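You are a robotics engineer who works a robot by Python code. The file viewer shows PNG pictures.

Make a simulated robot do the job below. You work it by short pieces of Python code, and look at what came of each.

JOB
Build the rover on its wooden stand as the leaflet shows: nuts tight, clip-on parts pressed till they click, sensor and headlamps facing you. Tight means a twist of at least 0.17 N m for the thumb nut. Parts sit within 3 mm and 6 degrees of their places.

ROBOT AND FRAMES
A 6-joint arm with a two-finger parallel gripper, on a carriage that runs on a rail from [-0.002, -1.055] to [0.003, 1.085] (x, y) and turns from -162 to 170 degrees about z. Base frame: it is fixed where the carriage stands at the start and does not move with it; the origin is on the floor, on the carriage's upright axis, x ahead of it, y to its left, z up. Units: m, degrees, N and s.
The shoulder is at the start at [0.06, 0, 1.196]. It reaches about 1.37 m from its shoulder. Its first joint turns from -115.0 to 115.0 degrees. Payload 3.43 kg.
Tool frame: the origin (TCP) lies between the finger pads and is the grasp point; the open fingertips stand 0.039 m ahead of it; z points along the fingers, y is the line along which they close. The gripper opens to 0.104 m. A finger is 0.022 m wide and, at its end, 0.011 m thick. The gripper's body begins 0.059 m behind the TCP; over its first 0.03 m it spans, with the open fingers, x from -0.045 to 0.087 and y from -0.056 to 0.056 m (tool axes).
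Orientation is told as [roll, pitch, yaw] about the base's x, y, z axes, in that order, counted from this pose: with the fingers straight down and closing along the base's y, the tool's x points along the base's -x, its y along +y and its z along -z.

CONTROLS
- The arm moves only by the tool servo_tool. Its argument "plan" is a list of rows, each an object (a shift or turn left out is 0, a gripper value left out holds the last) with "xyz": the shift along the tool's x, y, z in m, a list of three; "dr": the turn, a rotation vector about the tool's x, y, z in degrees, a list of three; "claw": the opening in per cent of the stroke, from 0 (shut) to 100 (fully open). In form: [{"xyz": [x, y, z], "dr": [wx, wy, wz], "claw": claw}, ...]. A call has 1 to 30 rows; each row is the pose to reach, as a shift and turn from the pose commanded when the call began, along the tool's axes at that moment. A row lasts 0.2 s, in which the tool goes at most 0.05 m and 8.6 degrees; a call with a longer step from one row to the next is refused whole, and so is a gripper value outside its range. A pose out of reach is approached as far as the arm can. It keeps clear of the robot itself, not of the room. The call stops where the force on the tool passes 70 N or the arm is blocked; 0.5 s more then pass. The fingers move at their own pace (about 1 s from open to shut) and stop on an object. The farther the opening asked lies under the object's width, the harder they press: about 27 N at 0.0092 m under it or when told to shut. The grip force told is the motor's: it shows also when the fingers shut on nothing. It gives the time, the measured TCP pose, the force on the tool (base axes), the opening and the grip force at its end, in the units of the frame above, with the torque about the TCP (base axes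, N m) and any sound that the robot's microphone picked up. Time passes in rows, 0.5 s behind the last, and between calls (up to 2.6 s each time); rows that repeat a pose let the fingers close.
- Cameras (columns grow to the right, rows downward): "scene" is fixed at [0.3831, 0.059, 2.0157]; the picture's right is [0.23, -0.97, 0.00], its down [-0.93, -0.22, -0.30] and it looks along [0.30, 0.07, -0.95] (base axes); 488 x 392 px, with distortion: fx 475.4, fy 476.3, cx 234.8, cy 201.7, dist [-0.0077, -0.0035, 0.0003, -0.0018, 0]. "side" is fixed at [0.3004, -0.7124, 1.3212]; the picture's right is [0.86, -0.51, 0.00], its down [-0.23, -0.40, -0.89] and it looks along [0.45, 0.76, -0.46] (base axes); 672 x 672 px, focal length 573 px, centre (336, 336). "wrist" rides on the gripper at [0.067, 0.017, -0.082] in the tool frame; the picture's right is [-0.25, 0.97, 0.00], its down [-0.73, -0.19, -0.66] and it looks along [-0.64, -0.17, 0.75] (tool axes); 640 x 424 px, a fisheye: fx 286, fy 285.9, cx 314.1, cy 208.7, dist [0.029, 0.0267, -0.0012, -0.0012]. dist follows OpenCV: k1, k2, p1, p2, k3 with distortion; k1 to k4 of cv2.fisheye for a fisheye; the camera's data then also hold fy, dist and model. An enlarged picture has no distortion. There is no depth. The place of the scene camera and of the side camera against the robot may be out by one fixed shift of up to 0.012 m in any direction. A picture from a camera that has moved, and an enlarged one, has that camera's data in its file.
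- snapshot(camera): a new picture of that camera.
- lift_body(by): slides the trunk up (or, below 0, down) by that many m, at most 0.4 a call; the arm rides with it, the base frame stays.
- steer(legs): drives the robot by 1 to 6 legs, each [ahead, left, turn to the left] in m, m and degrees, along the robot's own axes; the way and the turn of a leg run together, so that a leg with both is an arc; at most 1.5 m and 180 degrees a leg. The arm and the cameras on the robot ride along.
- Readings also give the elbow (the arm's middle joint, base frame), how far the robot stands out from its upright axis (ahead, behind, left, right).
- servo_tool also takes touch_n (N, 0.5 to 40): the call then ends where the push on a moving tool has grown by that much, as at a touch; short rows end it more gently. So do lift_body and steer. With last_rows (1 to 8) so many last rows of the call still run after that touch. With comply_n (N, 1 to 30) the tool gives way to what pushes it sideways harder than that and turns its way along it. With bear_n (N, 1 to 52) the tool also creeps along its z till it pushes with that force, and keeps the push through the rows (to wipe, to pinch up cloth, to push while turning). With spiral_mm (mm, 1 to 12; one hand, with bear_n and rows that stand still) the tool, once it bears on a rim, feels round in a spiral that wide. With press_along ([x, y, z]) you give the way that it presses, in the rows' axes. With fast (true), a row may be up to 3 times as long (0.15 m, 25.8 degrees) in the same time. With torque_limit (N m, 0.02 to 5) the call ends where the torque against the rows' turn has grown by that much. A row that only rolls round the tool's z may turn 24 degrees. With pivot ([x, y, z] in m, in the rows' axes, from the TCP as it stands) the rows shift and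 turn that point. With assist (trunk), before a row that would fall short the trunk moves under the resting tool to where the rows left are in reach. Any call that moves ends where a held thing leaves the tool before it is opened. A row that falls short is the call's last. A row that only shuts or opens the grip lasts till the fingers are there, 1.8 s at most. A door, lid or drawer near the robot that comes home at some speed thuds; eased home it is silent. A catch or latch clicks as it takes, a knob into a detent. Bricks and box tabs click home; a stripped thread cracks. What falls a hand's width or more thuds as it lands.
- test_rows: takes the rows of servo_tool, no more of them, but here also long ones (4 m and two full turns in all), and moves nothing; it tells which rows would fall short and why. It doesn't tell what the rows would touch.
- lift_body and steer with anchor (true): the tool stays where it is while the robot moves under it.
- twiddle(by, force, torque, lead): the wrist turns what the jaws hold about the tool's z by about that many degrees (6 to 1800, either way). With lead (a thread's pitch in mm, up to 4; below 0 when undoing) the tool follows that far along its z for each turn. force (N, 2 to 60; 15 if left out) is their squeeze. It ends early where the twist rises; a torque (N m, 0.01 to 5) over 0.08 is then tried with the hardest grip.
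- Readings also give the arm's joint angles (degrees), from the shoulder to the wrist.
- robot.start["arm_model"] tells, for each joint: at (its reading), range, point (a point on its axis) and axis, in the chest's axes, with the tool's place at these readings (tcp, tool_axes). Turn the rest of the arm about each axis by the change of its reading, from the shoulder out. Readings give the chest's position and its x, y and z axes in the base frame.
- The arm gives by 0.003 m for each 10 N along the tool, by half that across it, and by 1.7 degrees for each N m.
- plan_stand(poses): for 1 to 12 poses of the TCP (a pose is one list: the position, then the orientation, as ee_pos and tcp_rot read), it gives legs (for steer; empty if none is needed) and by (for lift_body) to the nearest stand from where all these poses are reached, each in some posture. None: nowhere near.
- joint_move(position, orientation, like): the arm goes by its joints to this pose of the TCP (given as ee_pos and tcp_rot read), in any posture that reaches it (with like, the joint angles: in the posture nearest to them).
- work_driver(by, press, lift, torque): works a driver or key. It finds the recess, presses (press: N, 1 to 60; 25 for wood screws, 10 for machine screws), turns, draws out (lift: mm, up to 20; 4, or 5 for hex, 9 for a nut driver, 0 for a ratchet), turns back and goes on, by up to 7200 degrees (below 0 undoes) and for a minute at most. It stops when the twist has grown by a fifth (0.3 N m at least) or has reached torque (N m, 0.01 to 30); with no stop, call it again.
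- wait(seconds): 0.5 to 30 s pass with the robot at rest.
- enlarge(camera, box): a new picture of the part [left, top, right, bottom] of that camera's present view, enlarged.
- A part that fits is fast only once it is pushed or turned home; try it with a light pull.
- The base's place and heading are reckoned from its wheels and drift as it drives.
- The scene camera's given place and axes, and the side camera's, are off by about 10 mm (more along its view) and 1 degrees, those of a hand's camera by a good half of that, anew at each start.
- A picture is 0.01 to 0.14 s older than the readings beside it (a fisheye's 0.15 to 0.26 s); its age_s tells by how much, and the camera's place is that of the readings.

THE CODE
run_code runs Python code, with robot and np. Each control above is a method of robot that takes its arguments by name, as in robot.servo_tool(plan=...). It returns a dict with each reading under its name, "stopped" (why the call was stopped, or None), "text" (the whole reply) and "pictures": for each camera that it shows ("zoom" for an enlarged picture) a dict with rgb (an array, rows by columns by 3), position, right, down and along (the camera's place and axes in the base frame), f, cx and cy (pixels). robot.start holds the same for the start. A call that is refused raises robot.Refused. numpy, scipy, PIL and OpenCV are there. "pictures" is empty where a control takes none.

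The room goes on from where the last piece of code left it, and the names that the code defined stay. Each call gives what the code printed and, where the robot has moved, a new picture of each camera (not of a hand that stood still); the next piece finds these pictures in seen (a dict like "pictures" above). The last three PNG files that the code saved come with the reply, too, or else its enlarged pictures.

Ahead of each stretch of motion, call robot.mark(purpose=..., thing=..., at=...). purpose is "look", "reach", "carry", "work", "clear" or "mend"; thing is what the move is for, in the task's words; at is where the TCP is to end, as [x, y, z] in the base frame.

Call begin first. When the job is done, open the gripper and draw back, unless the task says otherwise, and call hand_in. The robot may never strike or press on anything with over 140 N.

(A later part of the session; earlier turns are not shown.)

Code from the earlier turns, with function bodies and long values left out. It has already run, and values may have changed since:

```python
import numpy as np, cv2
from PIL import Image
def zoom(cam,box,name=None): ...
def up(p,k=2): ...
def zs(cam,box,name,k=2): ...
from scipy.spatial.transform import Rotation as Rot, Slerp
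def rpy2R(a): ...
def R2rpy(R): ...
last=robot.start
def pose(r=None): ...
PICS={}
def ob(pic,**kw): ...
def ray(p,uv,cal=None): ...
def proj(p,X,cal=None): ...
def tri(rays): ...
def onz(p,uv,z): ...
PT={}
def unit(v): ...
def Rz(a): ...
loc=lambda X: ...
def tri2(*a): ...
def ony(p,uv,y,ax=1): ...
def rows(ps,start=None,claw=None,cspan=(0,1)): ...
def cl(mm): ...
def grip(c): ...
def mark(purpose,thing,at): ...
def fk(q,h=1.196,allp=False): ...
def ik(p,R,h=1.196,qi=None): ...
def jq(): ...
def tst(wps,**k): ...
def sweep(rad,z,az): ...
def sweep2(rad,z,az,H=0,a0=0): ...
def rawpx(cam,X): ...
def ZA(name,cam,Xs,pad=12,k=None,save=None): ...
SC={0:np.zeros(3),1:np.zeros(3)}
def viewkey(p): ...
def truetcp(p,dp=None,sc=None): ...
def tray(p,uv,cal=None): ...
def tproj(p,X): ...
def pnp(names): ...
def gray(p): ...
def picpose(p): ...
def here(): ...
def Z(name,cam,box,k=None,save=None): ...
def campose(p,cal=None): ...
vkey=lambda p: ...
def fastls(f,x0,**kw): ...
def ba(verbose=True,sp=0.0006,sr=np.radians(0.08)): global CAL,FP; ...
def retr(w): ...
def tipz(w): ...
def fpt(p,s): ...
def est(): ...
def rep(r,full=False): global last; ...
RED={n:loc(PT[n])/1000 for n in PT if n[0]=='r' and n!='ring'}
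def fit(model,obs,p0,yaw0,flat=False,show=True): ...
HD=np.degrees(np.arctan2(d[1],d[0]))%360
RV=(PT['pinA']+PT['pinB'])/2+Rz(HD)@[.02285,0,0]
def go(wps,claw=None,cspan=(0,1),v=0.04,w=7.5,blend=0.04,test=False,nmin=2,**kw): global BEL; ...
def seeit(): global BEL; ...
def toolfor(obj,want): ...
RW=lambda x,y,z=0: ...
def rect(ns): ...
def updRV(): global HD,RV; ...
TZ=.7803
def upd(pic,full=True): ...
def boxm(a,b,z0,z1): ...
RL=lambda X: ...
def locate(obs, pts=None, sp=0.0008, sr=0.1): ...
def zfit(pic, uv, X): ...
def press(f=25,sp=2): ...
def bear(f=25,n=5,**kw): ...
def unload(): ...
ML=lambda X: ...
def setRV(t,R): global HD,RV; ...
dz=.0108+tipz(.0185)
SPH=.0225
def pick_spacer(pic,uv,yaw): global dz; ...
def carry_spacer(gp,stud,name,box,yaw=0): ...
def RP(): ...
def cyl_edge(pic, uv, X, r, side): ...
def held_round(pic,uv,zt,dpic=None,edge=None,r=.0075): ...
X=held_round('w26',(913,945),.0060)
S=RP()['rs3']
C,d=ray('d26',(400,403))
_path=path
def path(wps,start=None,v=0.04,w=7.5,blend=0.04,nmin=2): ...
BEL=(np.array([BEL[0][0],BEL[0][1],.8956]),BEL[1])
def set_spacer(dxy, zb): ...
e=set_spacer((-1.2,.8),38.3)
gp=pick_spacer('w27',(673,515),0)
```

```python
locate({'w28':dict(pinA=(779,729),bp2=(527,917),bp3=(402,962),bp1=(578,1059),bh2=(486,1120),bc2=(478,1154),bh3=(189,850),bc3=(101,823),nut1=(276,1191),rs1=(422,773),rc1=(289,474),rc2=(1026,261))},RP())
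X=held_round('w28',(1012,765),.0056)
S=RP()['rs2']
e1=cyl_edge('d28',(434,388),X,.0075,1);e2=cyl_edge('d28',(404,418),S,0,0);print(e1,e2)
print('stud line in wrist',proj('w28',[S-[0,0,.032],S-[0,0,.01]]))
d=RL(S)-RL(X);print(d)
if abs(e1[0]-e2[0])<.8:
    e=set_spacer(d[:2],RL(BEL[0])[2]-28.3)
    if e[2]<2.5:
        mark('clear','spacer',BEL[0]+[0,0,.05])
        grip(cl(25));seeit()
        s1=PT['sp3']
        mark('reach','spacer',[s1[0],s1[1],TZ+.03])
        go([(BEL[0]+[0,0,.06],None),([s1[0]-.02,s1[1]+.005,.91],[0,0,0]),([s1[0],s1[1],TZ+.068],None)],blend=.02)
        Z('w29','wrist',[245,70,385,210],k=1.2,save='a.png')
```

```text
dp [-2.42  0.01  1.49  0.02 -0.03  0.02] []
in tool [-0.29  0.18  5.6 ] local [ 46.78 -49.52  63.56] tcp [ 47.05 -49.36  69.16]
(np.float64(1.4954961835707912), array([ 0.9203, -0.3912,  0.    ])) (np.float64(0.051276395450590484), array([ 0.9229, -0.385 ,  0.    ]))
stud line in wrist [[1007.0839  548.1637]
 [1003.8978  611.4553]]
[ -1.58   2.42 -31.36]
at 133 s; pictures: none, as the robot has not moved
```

```python
def track(a,b,pts,hw=22):
    # follow points of picture a into picture b (same box)
    A,B=[cv2.cvtColor(up(PICS[n],PICS[n]['k']),cv2.COLOR_RGB2GRAY).astype(np.float32) for n in(a,b)];out={}
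    A,B=[np.pad(I,100,mode='edge') for I in(A,B)]
    for n,(u,v) in pts.items():
        x,y=int(u)+100,int(v)+100;T=A[y-hw:y+hw,x-hw:x+hw];S=B[y-hw-45:y+hw+45,x-hw-45:x+hw+45]
        m=cv2.matchTemplate(S,T,cv2.TM_CCOEFF_NORMED);_,mx,_,l=cv2.minMaxLoc(m)
        if mx>.8:out[n]=(u+l[0]-45,v+l[1]-45)
    return out
rep(robot.wait(seconds=.5))
Z('w28b','wrist',[100,40,380,300],k=2);tg=RP()['rs2'].copy();tg[2]=RV[2]+dz
ZA('d28b','side',[tg+[0,0,-.03],tg+[0,0,.04]],pad=28,k=1.2)
o=dict(pinA=(779,729),bp2=(527,917),bp3=(402,962),bp1=(578,1059),bh2=(486,1120),bc2=(478,1154),bh3=(189,850),bc3=(101,823),nut1=(276,1191),rs1=(422,773),rc1=(289,474),rc2=(1026,261))
o=track('w28','w28b',o);print(o)
locate({'w28b':o},RP());X=held_round('w28b',(1012,765),.0056)
q=track('d28','d28b',dict(e=(434,388),s=(404,418)),14);print(q)
e1=cyl_edge('d28b',q['e'],X,.0075,1);e2=cyl_edge('d28b',q['s'],S,0,0);print(e1,e2,RL(S)-RL(X))
```

```text
t 133.4 p [0.6645, 0.1933, 0.8966] [-0.2, 0.2, -0.3] F [0.4, -0.5, -0.3] T [-0.02, 0.01, 0.0] w 0.0148 26.9 q6 16.2 ['mean force: [-0.04, 0.03, -0.07]']
{'pinA': (777, 728), 'bp2': (525, 917), 'bp3': (399, 962), 'bp1': (576, 1059), 'bh2': (484, 1120), 'bc2': (476, 1154), 'bh3': (186, 850), 'bc3': (98, 823), 'nut1': (273, 1191), 'rs1': (418, 772), 'rc1': (284, 471), 'rc2': (1024, 257)}
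dp [-1.91  0.09  0.9   0.05  0.    0.03] []
in tool [-0.29  0.18  5.6 ] local [ 46.25 -49.61  63.19] tcp [ 46.52 -49.44  68.79]
{'e': (433, 387), 's': (404, 418)}
(np.float64(0.8394873101113463), array([ 0.9204, -0.3911,  0.    ])) (np.float64(0.051276395450590484), array([ 0.9229, -0.385 ,  0.    ])) [ -1.05   2.51 -30.99]
at 133 s; pictures: scene, wrist, side, 291_zoom.png, 293_zoom.png
```

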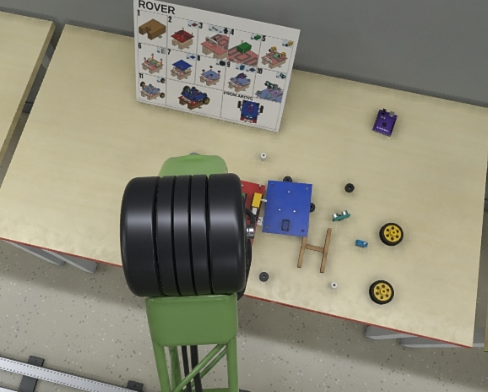

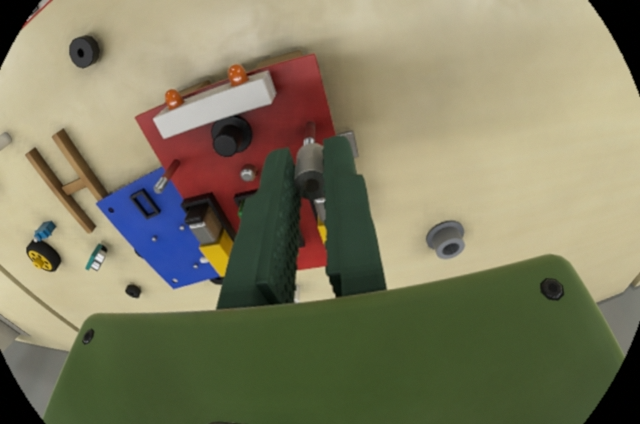

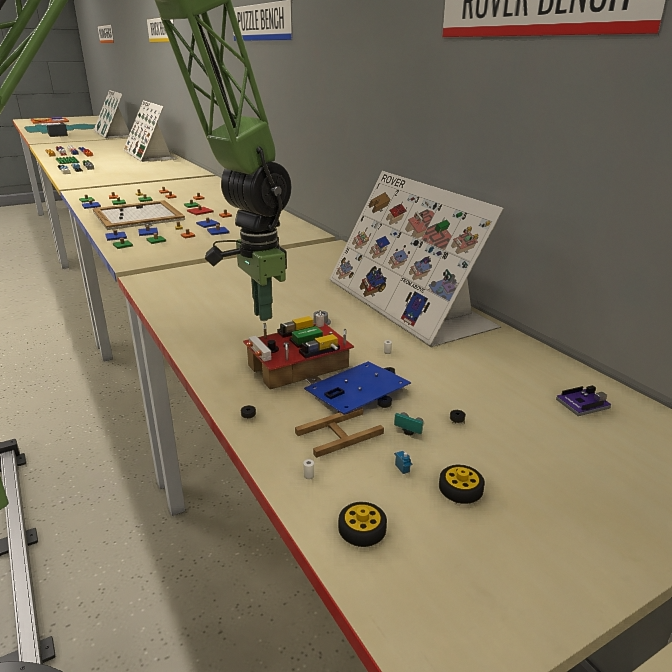

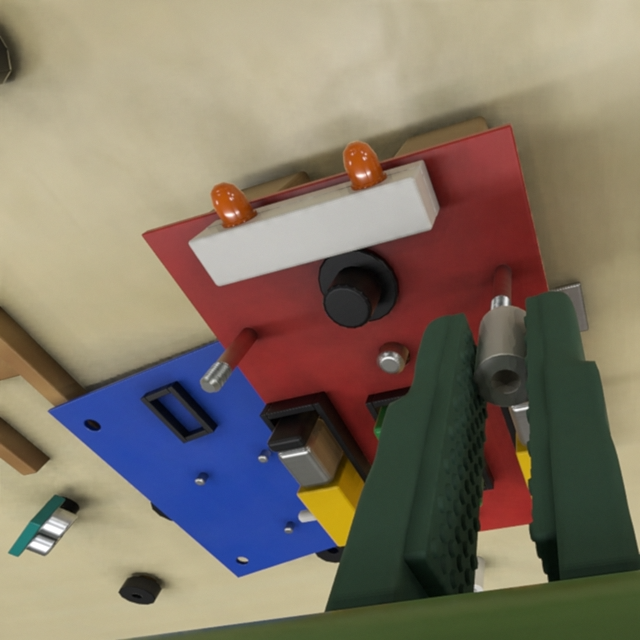

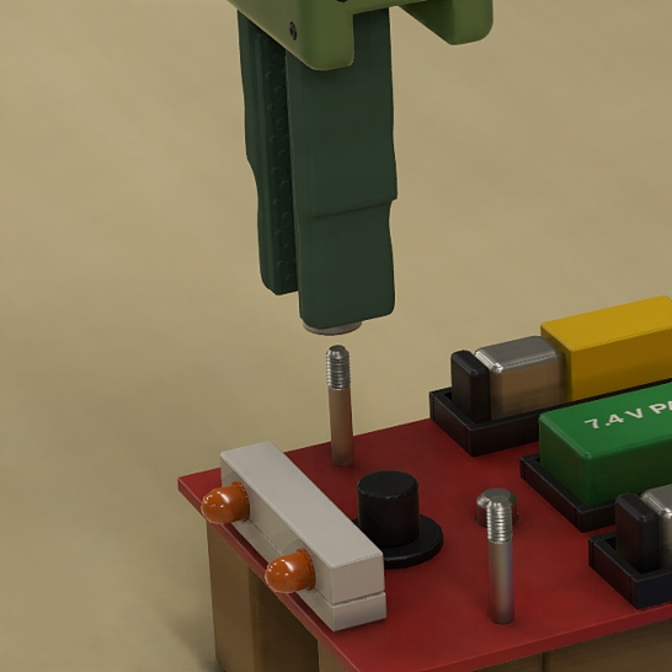

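```python
_path2=path
def path(wps,start=None,v=0.04,w=7.5,blend=0.04,nmin=2):
    ps=_path2(wps,start=start,v=v,w=w,blend=blend,nmin=nmin)
    if v>=.02 and len(ps)>8:
        a,b=ps[-2],ps[-1]
        ps=ps[:-1]+[(a[0]+.85*(b[0]-a[0]),b[1]),b]
    return ps
e=set_spacer((-.55,2.45),RL(BEL[0])[2]-29)
if e[2]<2.5:
    mark('clear','spacer',BEL[0]+[0,0,.05])
    grip(cl(25));seeit()
    s1=PT['sp3']
    mark('reach','spacer',[s1[0],s1[1],TZ+.03])
    go([(BEL[0]+[0,0,.06],None),([s1[0]-.02,s1[1]+.005,.91],[0,0,0]),([s1[0],s1[1],TZ+.068],None)],blend=.02)
    Z('w29','wrist',[245,70,385,210],k=1.2,save='a.png')
```

```text
t 136.1 p [0.6643, 0.1909, 0.8584] [-0.2, 0.2, -0.3] F [0.4, -0.7, -0.3] T [-0.03, 0.01, 0.01] w 0.0148 26.6 q6 16.0 ["stopped in row 11: the force on the tool changed by as much as was asked; the commanded pose now lies on the row's line, as far along as the tool got"]
[ 1.0315 -0.1769  0.8486]
t 136.7 p [0.6638, 0.1889, 0.8597] [-0.2, 0.2, -0.3] F [-0.2, -0.6, 0.4] T [0.03, -0.03, 0.0] w 0.025 0.0 q6 15.9 ['mean force: [0.03, 0.26, -0.06]']
t 139.6 p [0.8869, 0.1072, 0.8474] [0.0, -0.1, 0.2] F [0.2, -0.1, 0.0] T [-0.01, 0.03, 0.0] w 0.025 0.2 q6 5.5
at 140 s; pictures: scene, wrist, side, a.png
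```

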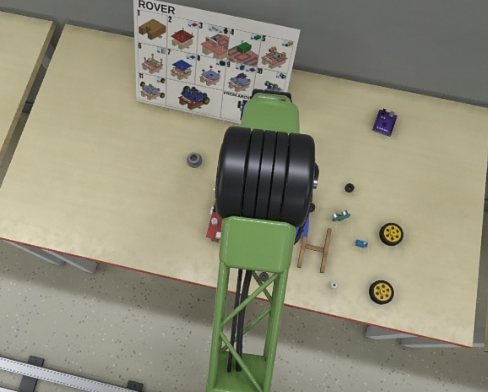

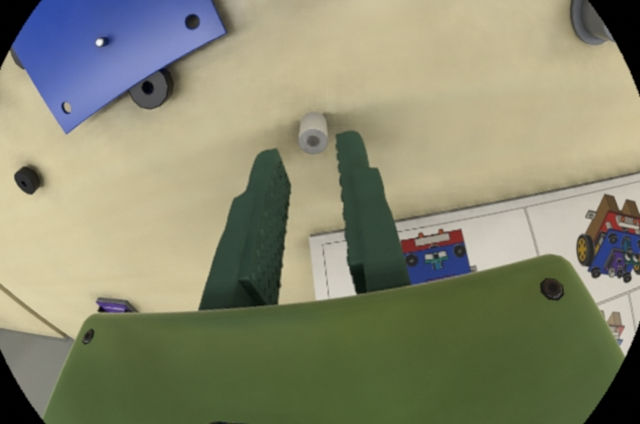

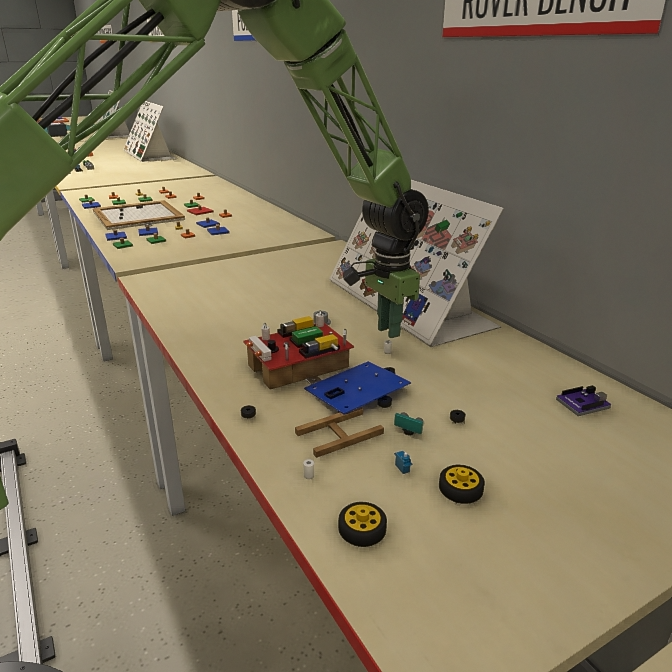

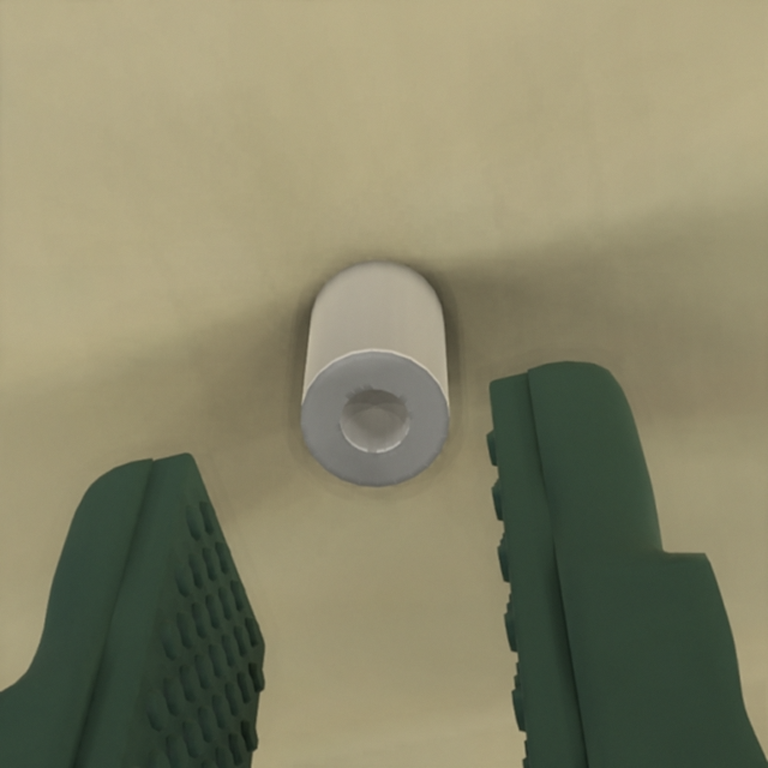

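```python
gp=pick_spacer('w29',(375,420),0)
if .011<last['grip_width']<.017: carry_spacer(gp,'rs4','30',[230,0,510,260])
```

```text
spacer [0.8875 0.1075 0.8028] [0.8871 0.1074 0.8475]
t 141.3 p [0.889, 0.1066, 0.8095] [0.0, -0.1, 0.2] F [-0.2, -1.3, 0.9] T [-0.02, 0.0, 0.0] w 0.025 0.0 q6 5.6 
t 142.0 p [0.8889, 0.1066, 0.8096] [0.0, -0.1, 0.2] F [0.0, -0.4, 0.6] T [-0.02, -0.02, -0.01] w 0.0155 27.1 q6 5.6 ['mean force: [0.01, 0.26, -0.05]']
t 144.3 p [0.7806, 0.0963, 0.896] [0.0, -0.1, 0.2] F [0.4, -0.6, 0.4] T [0.0, 0.01, 0.03] w 0.0155 26.7 q6 5.6
at 144 s; pictures: scene, wrist, side, a.png, b.png
```

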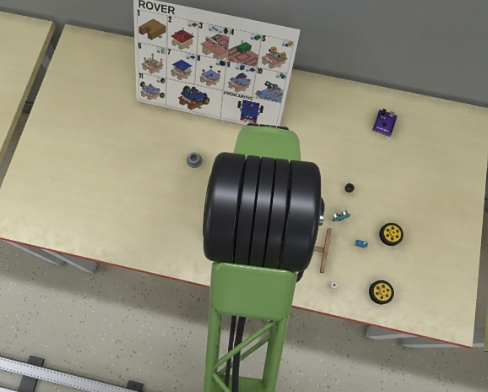

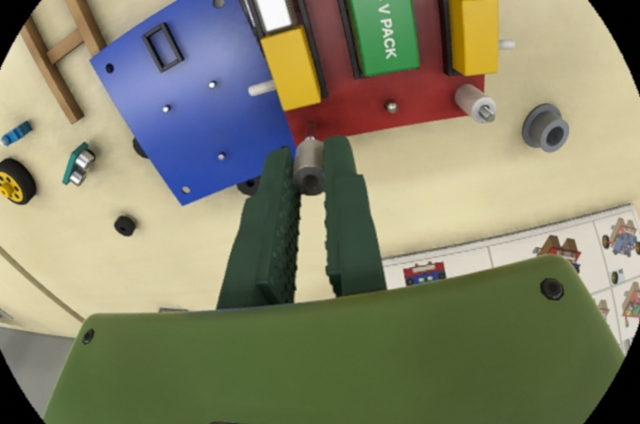

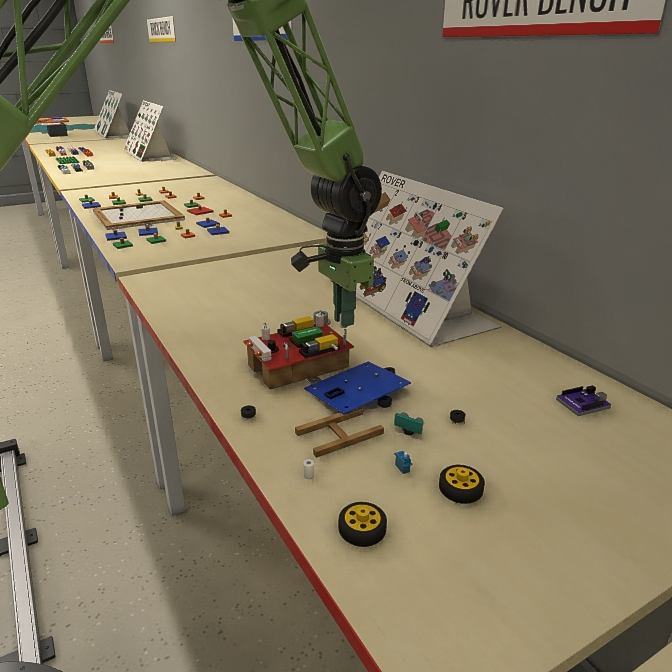

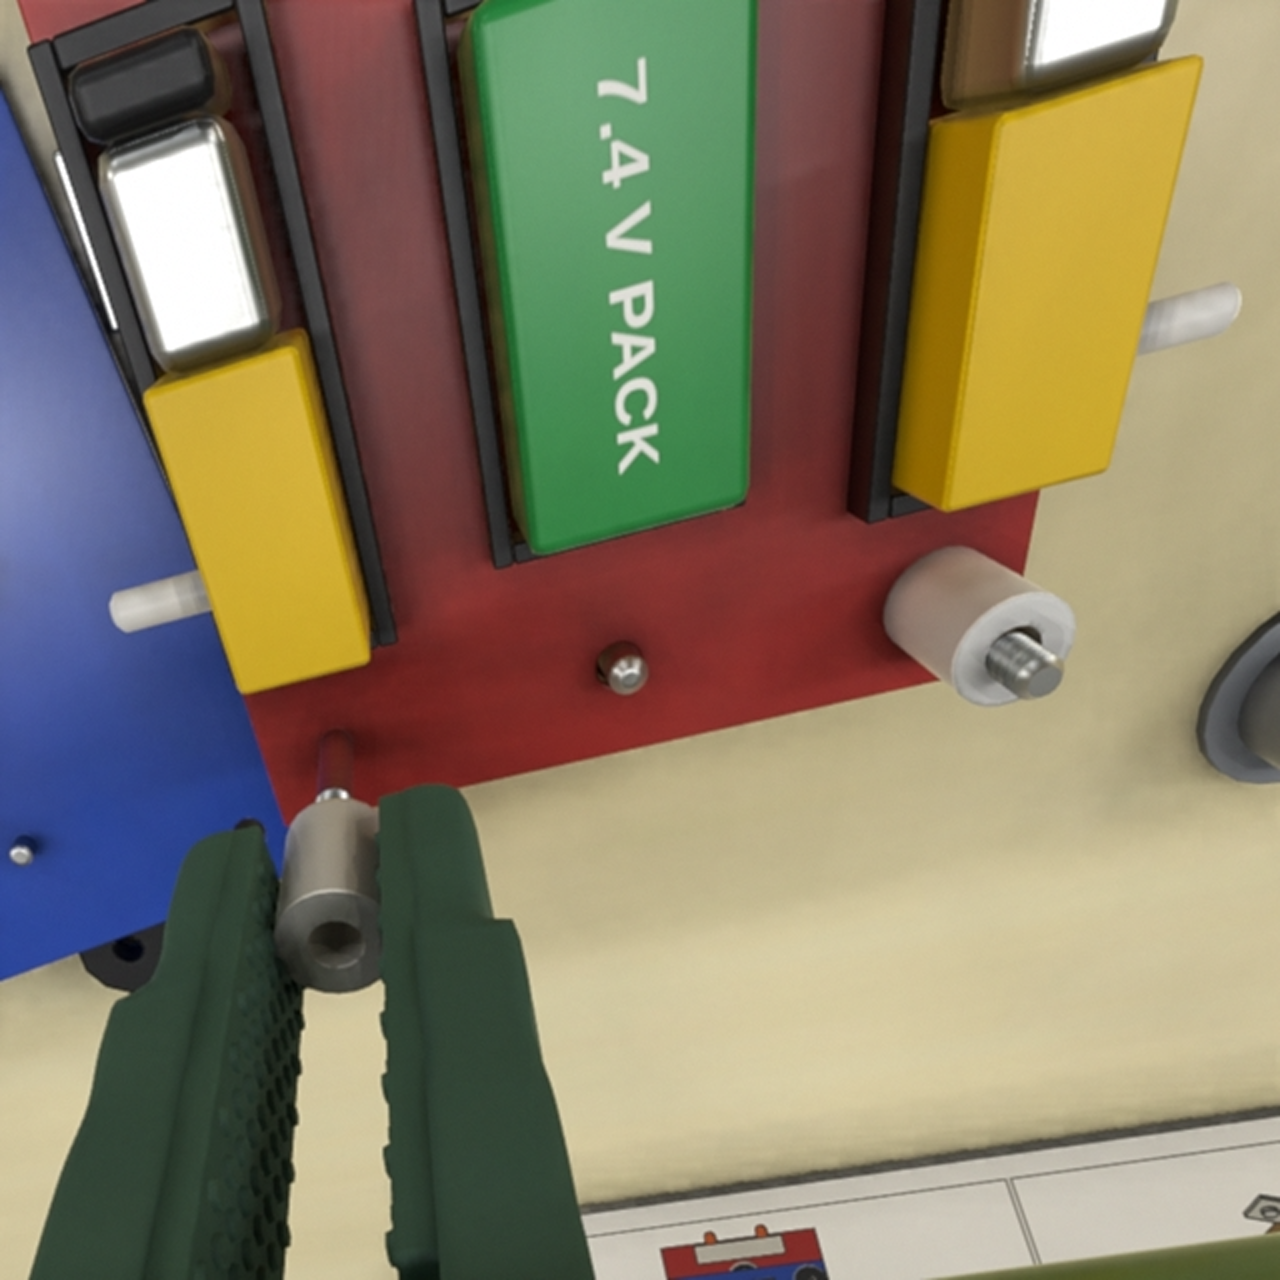

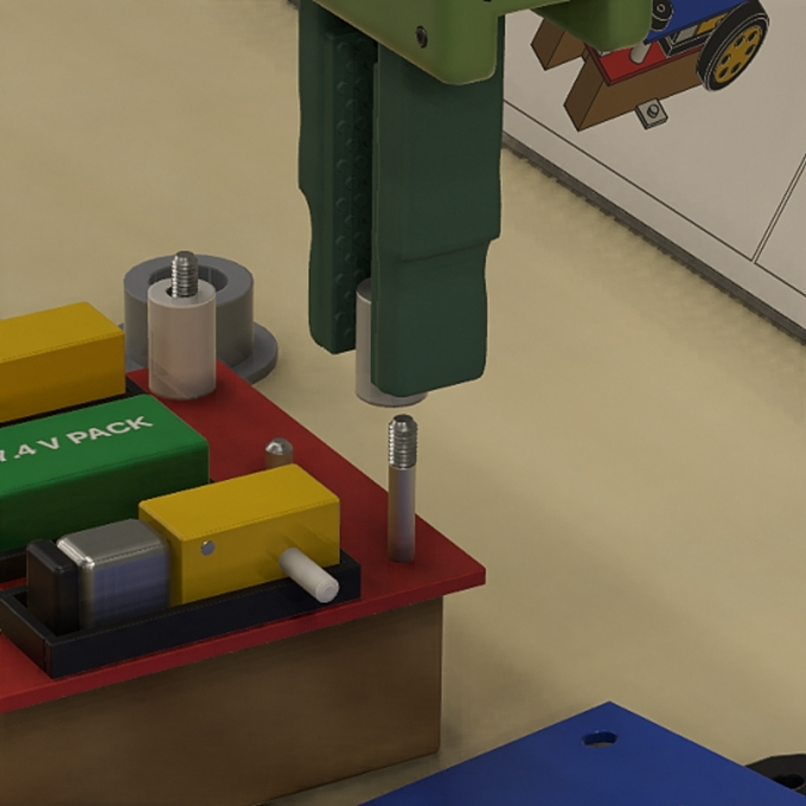

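```python
locate({'w30':dict(pinB=(629,675),rs3=(1045,681),bp1=(21,854),nut3=(128,949),mLFo=(28,46),mLBi=(384,645),mRBi=(868,523))},RP())
X=held_round('w30',(337,943),.0066)
S=RP()['rs4']
e1=cyl_edge('d30',(391.5,392),X,0,0);e2=cyl_edge('d30',(402.5,419),S,0,0);print(e1,e2)
print('stud line in wrist',proj('w30',[S-[0,0,.032],S-[0,0,.012]]))
d=RL(S)-RL(X);print(d)
d[0]+=.6*(e1[0]-e2[0])/e1[1][0];print(d)
if abs(e1[0]-e2[0])<1.2:
    e=set_spacer(d[:2],RL(BEL[0])[2]-30)
```

```text
dp [-0.69  0.37  1.27 -0.04 -0.   -0.04] [('mLBi', [13.0, -5.0])]
in tool [1.56 0.26 6.6 ] local [-69.92  45.26  61.94] tcp [-71.48  45.5   68.55]
(np.float64(0.7020485469921033), array([ 0.854 , -0.5203,  0.    ])) (np.float64(0.31157111070594623), array([ 0.8527, -0.5224,  0.    ]))
stud line in wrist [[335.9539 742.778 ]
 [333.5783 797.9938]]
[ -2.08   1.84 -29.74]
[ -1.8057   1.84   -29.74  ]
t 145.7 p [0.7815, 0.0931, 0.8903] [0.0, -0.1, 0.2] F [-0.8, -0.3, 0.9] T [-0.02, 0.01, -0.02] w 0.0148 26.2 q6 5.3 ["stopped in row 4: the force on the tool changed by as much as was asked; the commanded pose now lies on the row's line, as far along as the tool got"]
[ 1.0444 -1.6327 32.1472]
at 146 s; pictures: scene, wrist, side
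```

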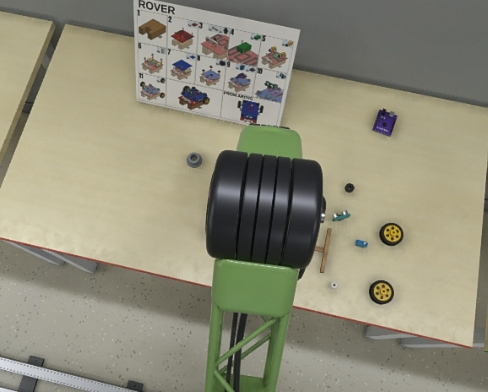

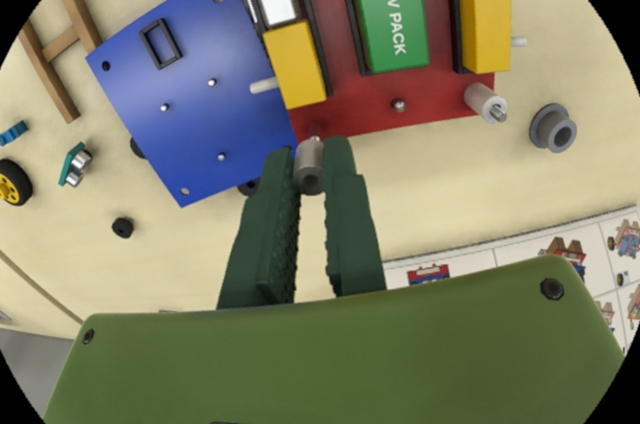

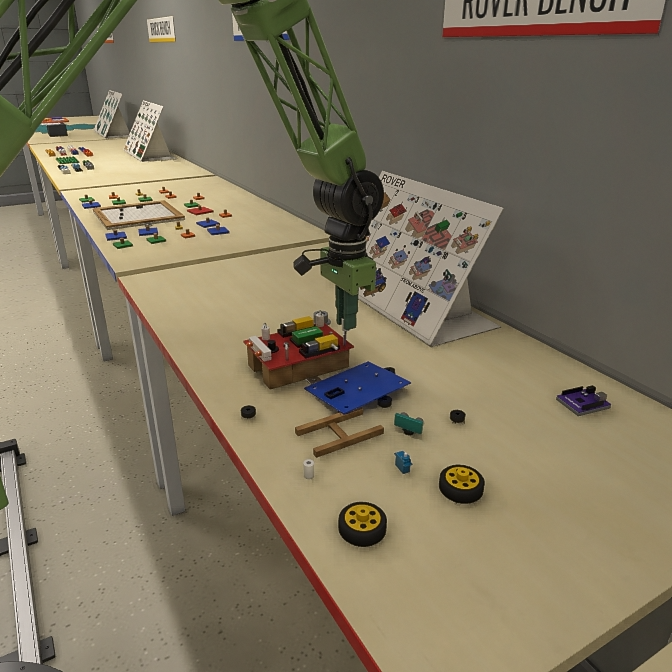

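```python
Z('w31','wrist',[230,0,510,260],k=2,save='a.png')
tg=S.copy();tg[2]=RV[2]+dz
ZA('d31','side',[tg+[0,0,-.03],tg+[0,0,.04]],pad=28,k=1.2,save='b.png')
o=track('w30','w31',dict(pinB=(629,675),rs3=(1045,681),bp1=(21,854),nut3=(128,949),mLFo=(28,46),mRBi=(868,523)),14);print(o)
```

```text
{'pinB': (658, 669), 'bp1': (20, 855), 'nut3': (131, 953), 'mLFo': (29, 1), 'mRBi': (913, 508)}
at 146 s; pictures: a.png, b.png
```

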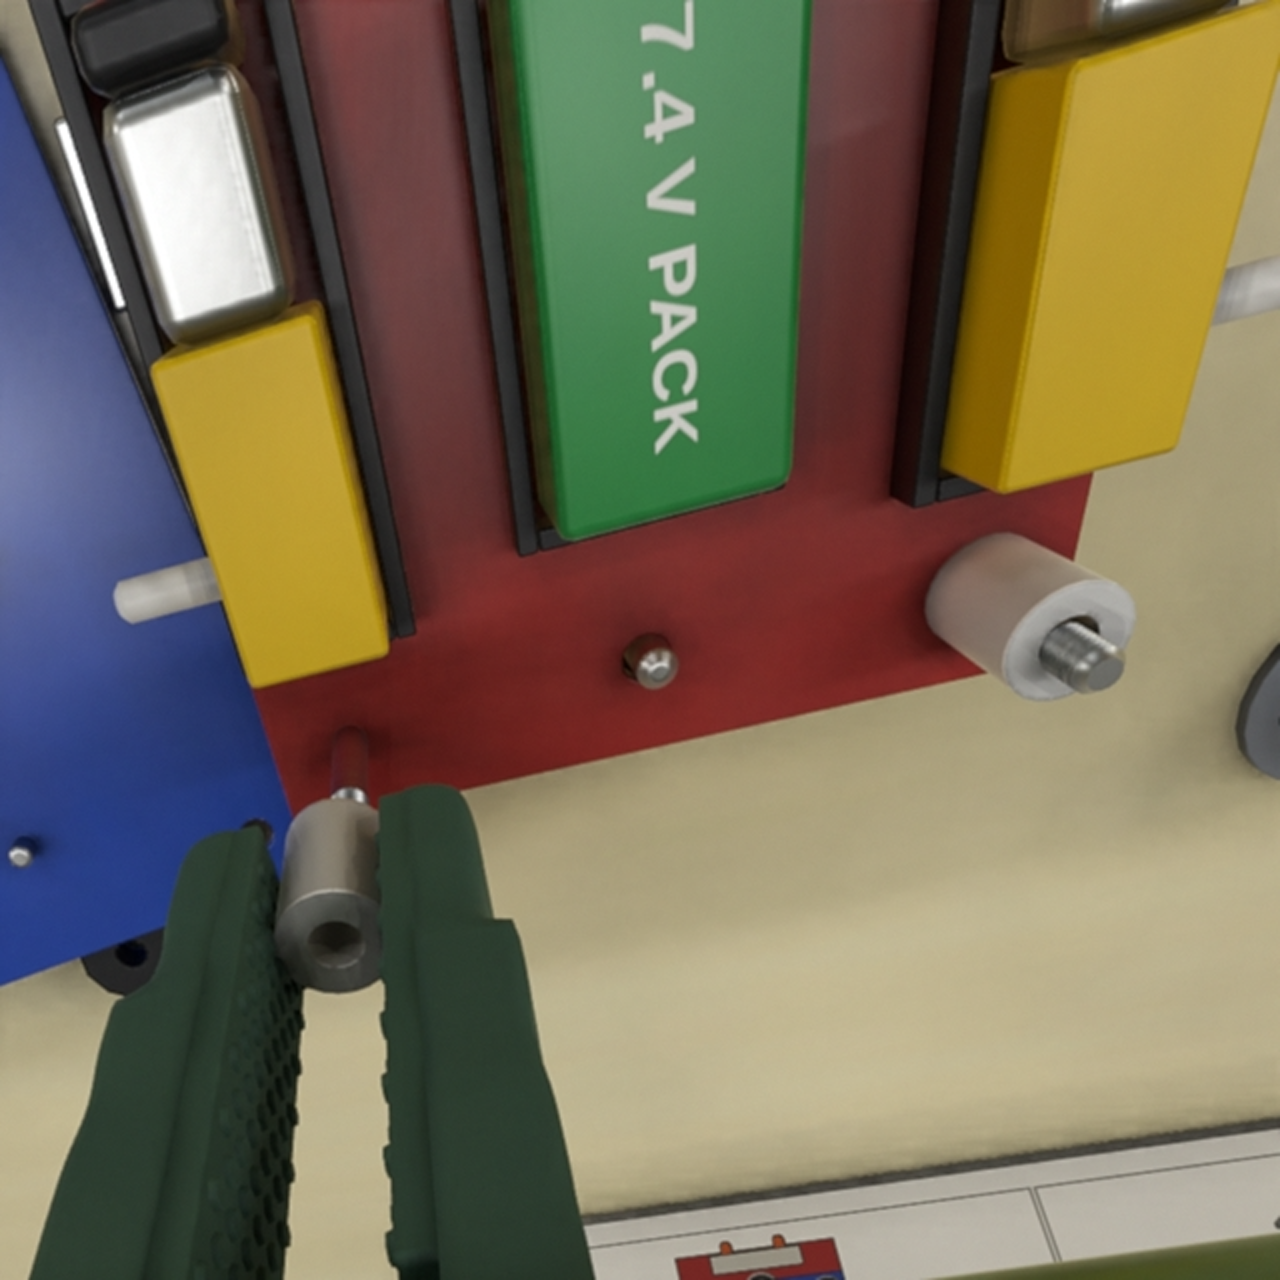

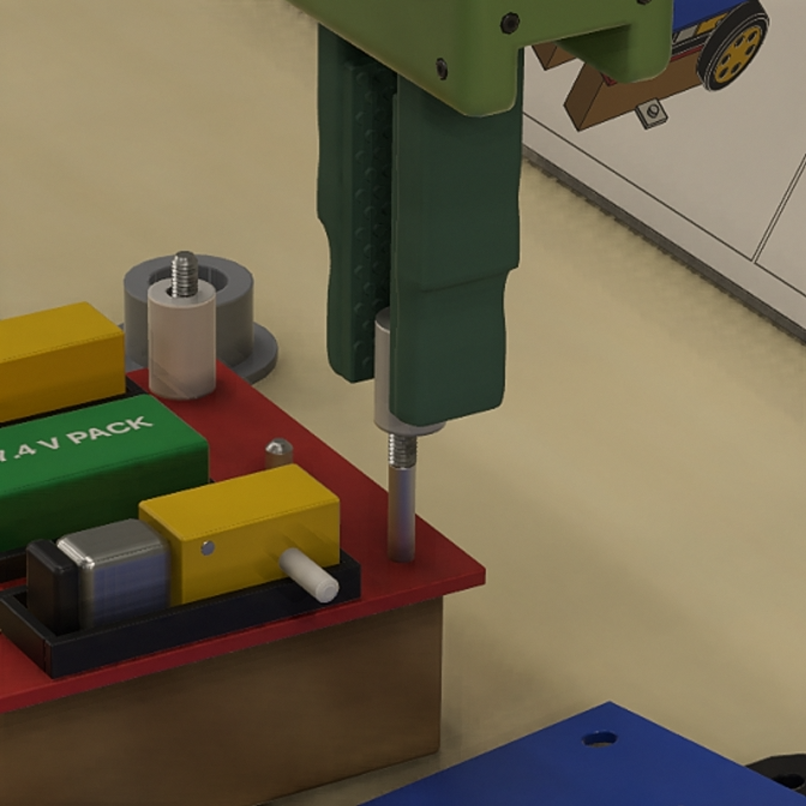

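```python
locate({'w31':dict(pinB=(658,669),rs3=(1107,675),bp1=(20,855),nut3=(131,953),mRBi=(914,507))},RP())
X=held_round('w31',(336,943),.0066)
e1=cyl_edge('d31',(410,420),X,0,0);e2=cyl_edge('d31',(402.5,450),S,0,0);print(e1,e2)
print('stud line in wrist',proj('w31',[S-[0,0,.032],S-[0,0,.012]]))
d=RL(S)-RL(X);print(d)
d[0]+=.6*(e1[0]-e2[0])/e1[1][0];print(d)
zb=RL(BEL[0])[2]-30
pp=BEL[0]+Rz(HD)@np.array([d[0],d[1],-zb])/1000
mark('carry','spacer',pp)
go([(pp+[0,0,zb/1000+.0005],None),(pp+[0,0,-.003],None)],v=.004,blend=0,touch_n=4)
print((est()[0]-pp)*1000)
```

```text
dp [-0.23  0.17  0.23 -0.02 -0.    0.04] []
in tool [1.59 0.15 6.6 ] local [-72.53  48.67  55.77] tcp [-74.11  48.79  62.38]
(np.float64(0.5900455078314399), array([ 0.8518, -0.5238,  0.    ])) (np.float64(0.40699904048459346), array([ 0.8527, -0.5225,  0.    ]))
stud line in wrist [[350.6107 738.8852]
 [349.8112 796.515 ]]
[  0.53  -1.57 -23.57]
[  0.6589  -1.57   -23.57  ]
t 146.9 p [0.7805, 0.096, 0.8894] [0.0, -0.1, 0.2] F [0.4, 0.0, 0.2] T [-0.02, 0.03, 0.02] w 0.0148 27.0 q6 5.5 ["stopped in row 4: the force on the tool changed by as much as was asked; the commanded pose now lies on the row's line, as far along as the tool got"]
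[-0.3607  0.1648 31.4706]
at 147 s; pictures: scene, wrist, side
```

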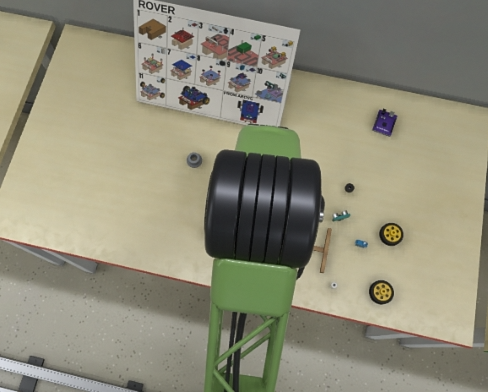

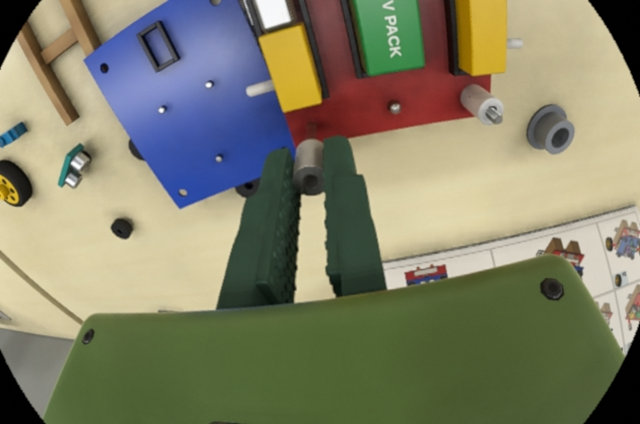

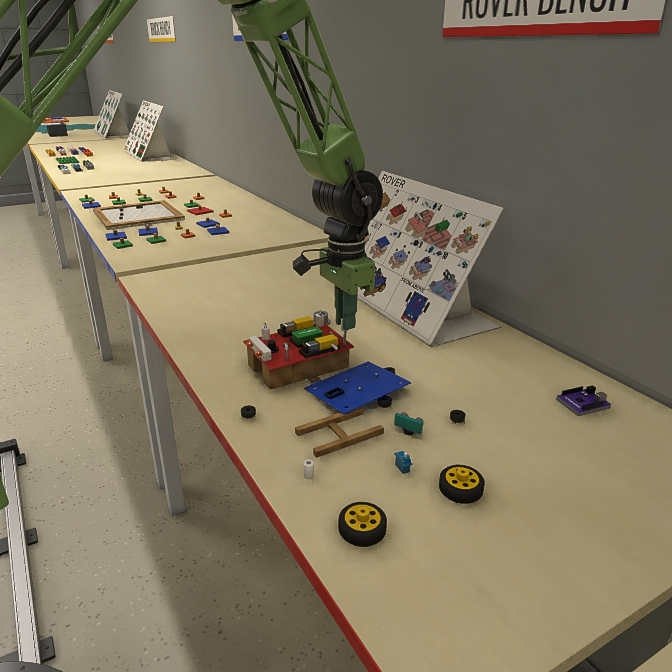

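```python
Z('w32','wrist',[230,0,510,260],k=2)
ZA('d32','side',[tg+[0,0,-.03],tg+[0,0,.04]],pad=28,k=1.2,save='b.png')
Image.fromarray(up(PICS['w32'],2)[600:1100,200:700]).save('a.png')
o=track('w31','w32',dict(pinB=(658,669),rs3=(1107,675),bp1=(20,855),nut3=(131,953),mRBi=(914,507)),14);print(o)
locate({'w32':o},RP());X=held_round('w32',(336,943),.0066);print(RL(S)-RL(X))
```

```text
{'pinB': (641, 678), 'rs3': (1084, 686), 'bp1': (12, 860), 'nut3': (123, 957), 'mRBi': (895, 518)}
dp [ 0.27  0.66  0.9  -0.03 -0.02  0.04] []
in tool [1.59 0.15 6.6 ] local [-71.77  46.29  55.77] tcp [-73.35  46.4   62.37]
[ -0.23   0.81 -23.57]
at 147 s; pictures: b.png, a.png
```

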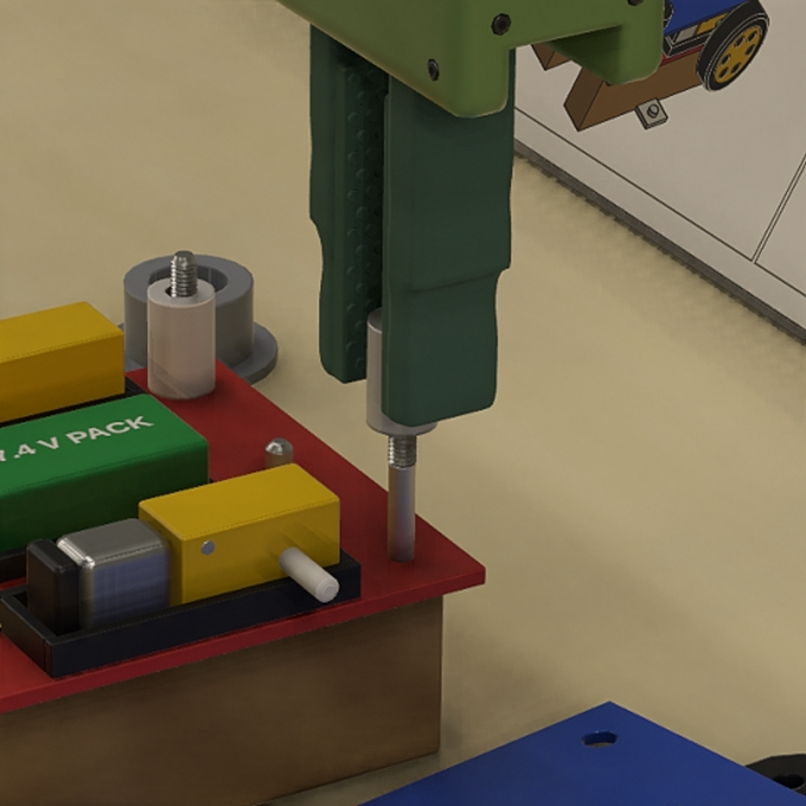

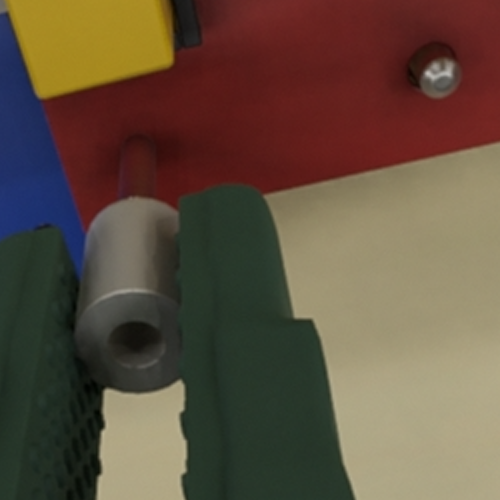

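```python
pp=BEL[0]+Rz(HD)@np.array([.1,.3,-32.4])/1000
go([(pp+[0,0,.031],None),(pp+[0,0,-.003],None)],v=.004,blend=0,touch_n=10)
print((est()[0]-pp)*1000)
```

```text
t 149.9 p [0.7827, 0.0956, 0.8594] [0.0, -0.1, 0.2] F [-0.5, 0.1, 1.0] T [-0.01, 0.03, 0.03] w 0.0148 26.8 q6 5.5 ["stopped in row 11: the force on the tool changed by as much as was asked; the commanded pose now lies on the row's line, as far along as the tool got"]
[ 0.6149 -0.1473  0.3629]
at 150 s; pictures: scene, wrist, side
```

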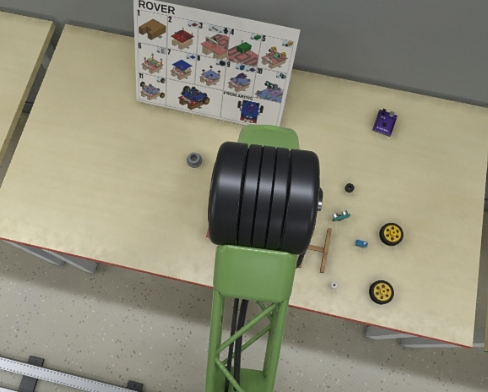

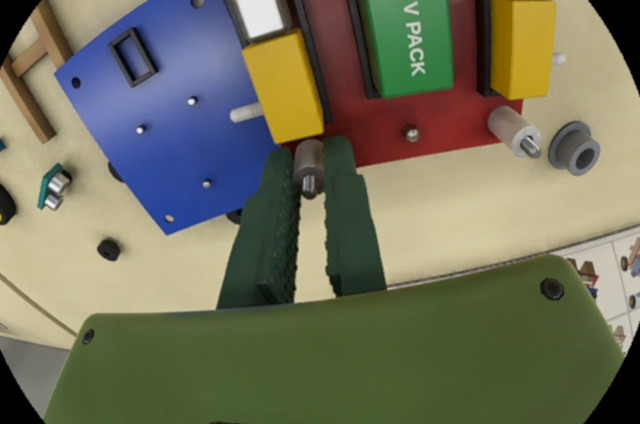

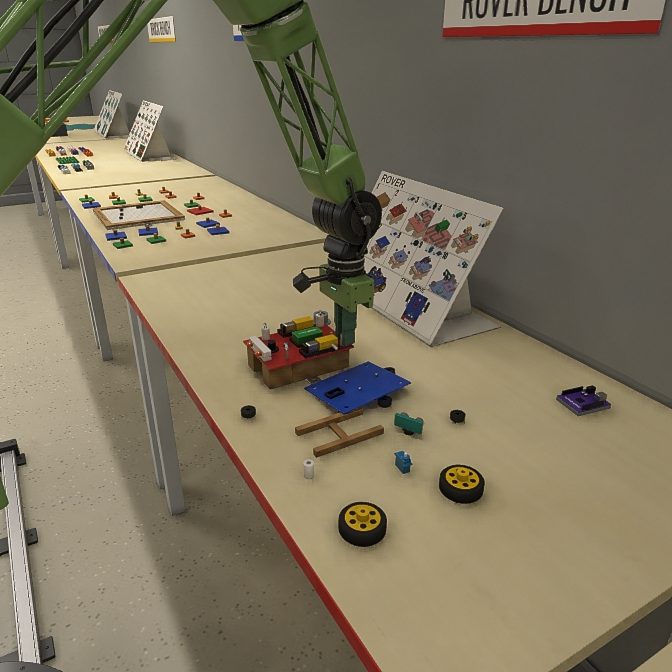

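```python
mark('clear','spacer',BEL[0]+[0,0,.05])
grip(cl(25));seeit()
s4=PT['sp4'];print(s4)
mark('reach','spacer',[s4[0],s4[1],TZ+.03])
pre=Rz(25.2)@np.array([s4[0]+.004,s4[1],.915])
go([(BEL[0]+[0,0,.06],None),(pre,[0,0,20])],blend=.02)
rep(robot.steer(legs=[[0,0,-25.2]]))
print(last['robot x, y, heading'],last['joint angles'])
STAND=2;SC[2]=np.zeros(3);seeit()
go([([s4[0],s4[1],TZ+.10],[0,0,0]),([s4[0],s4[1],TZ+.07],None)],v=.015,blend=.01)
print(last['joint angles'])
Z('w33a','wrist',[245,70,385,210],k=1.2,save='a.png')
Z('w33b','wrist',[90,130,290,300],k=1.5,save='b.png')
Z('w33c','wrist',[400,60,640,260],k=2,save='c.png')
```

```text
t 150.4 p [0.7827, 0.0956, 0.8594] [0.0, -0.1, 0.2] F [-0.1, 0.7, 0.1] T [0.03, -0.01, 0.0] w 0.0249 0.1 q6 5.5 ['mean force: [-0.02, 0.3, -0.32]']
[ 0.58   -0.1399  0.8027]
t 152.9 p [0.5876, 0.1222, 0.9148] [0.0, -0.1, 19.6] F [-0.6, -0.2, -0.3] T [0.0, 0.0, -0.02] w 0.0249 0.0 q6 -9.5 
t 154.7 p [0.5849, -0.1409, 0.9154] [0.0, -0.1, -5.8] F [-0.2, -0.3, -1.4] T [0.0, 0.02, 0.0] w 0.0249 0.2 q6 -9.7 
[-0.001, 0.004, -0.2] [14.9, 30.5, 0.0, 136.1, 0.4, 13.3, -9.7]
t 156.7 p [0.5777, -0.1408, 0.8516] [0.0, 0.0, -0.1] F [0.5, -0.4, -0.5] T [0.0, -0.02, 0.01] w 0.0249 0.1 q6 -16.4 
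[15.0, 37.0, 0.0, 138.2, 1.2, 4.8, -16.4]
at 157 s; pictures: scene, wrist, side, a.png, b.png, c.png
```

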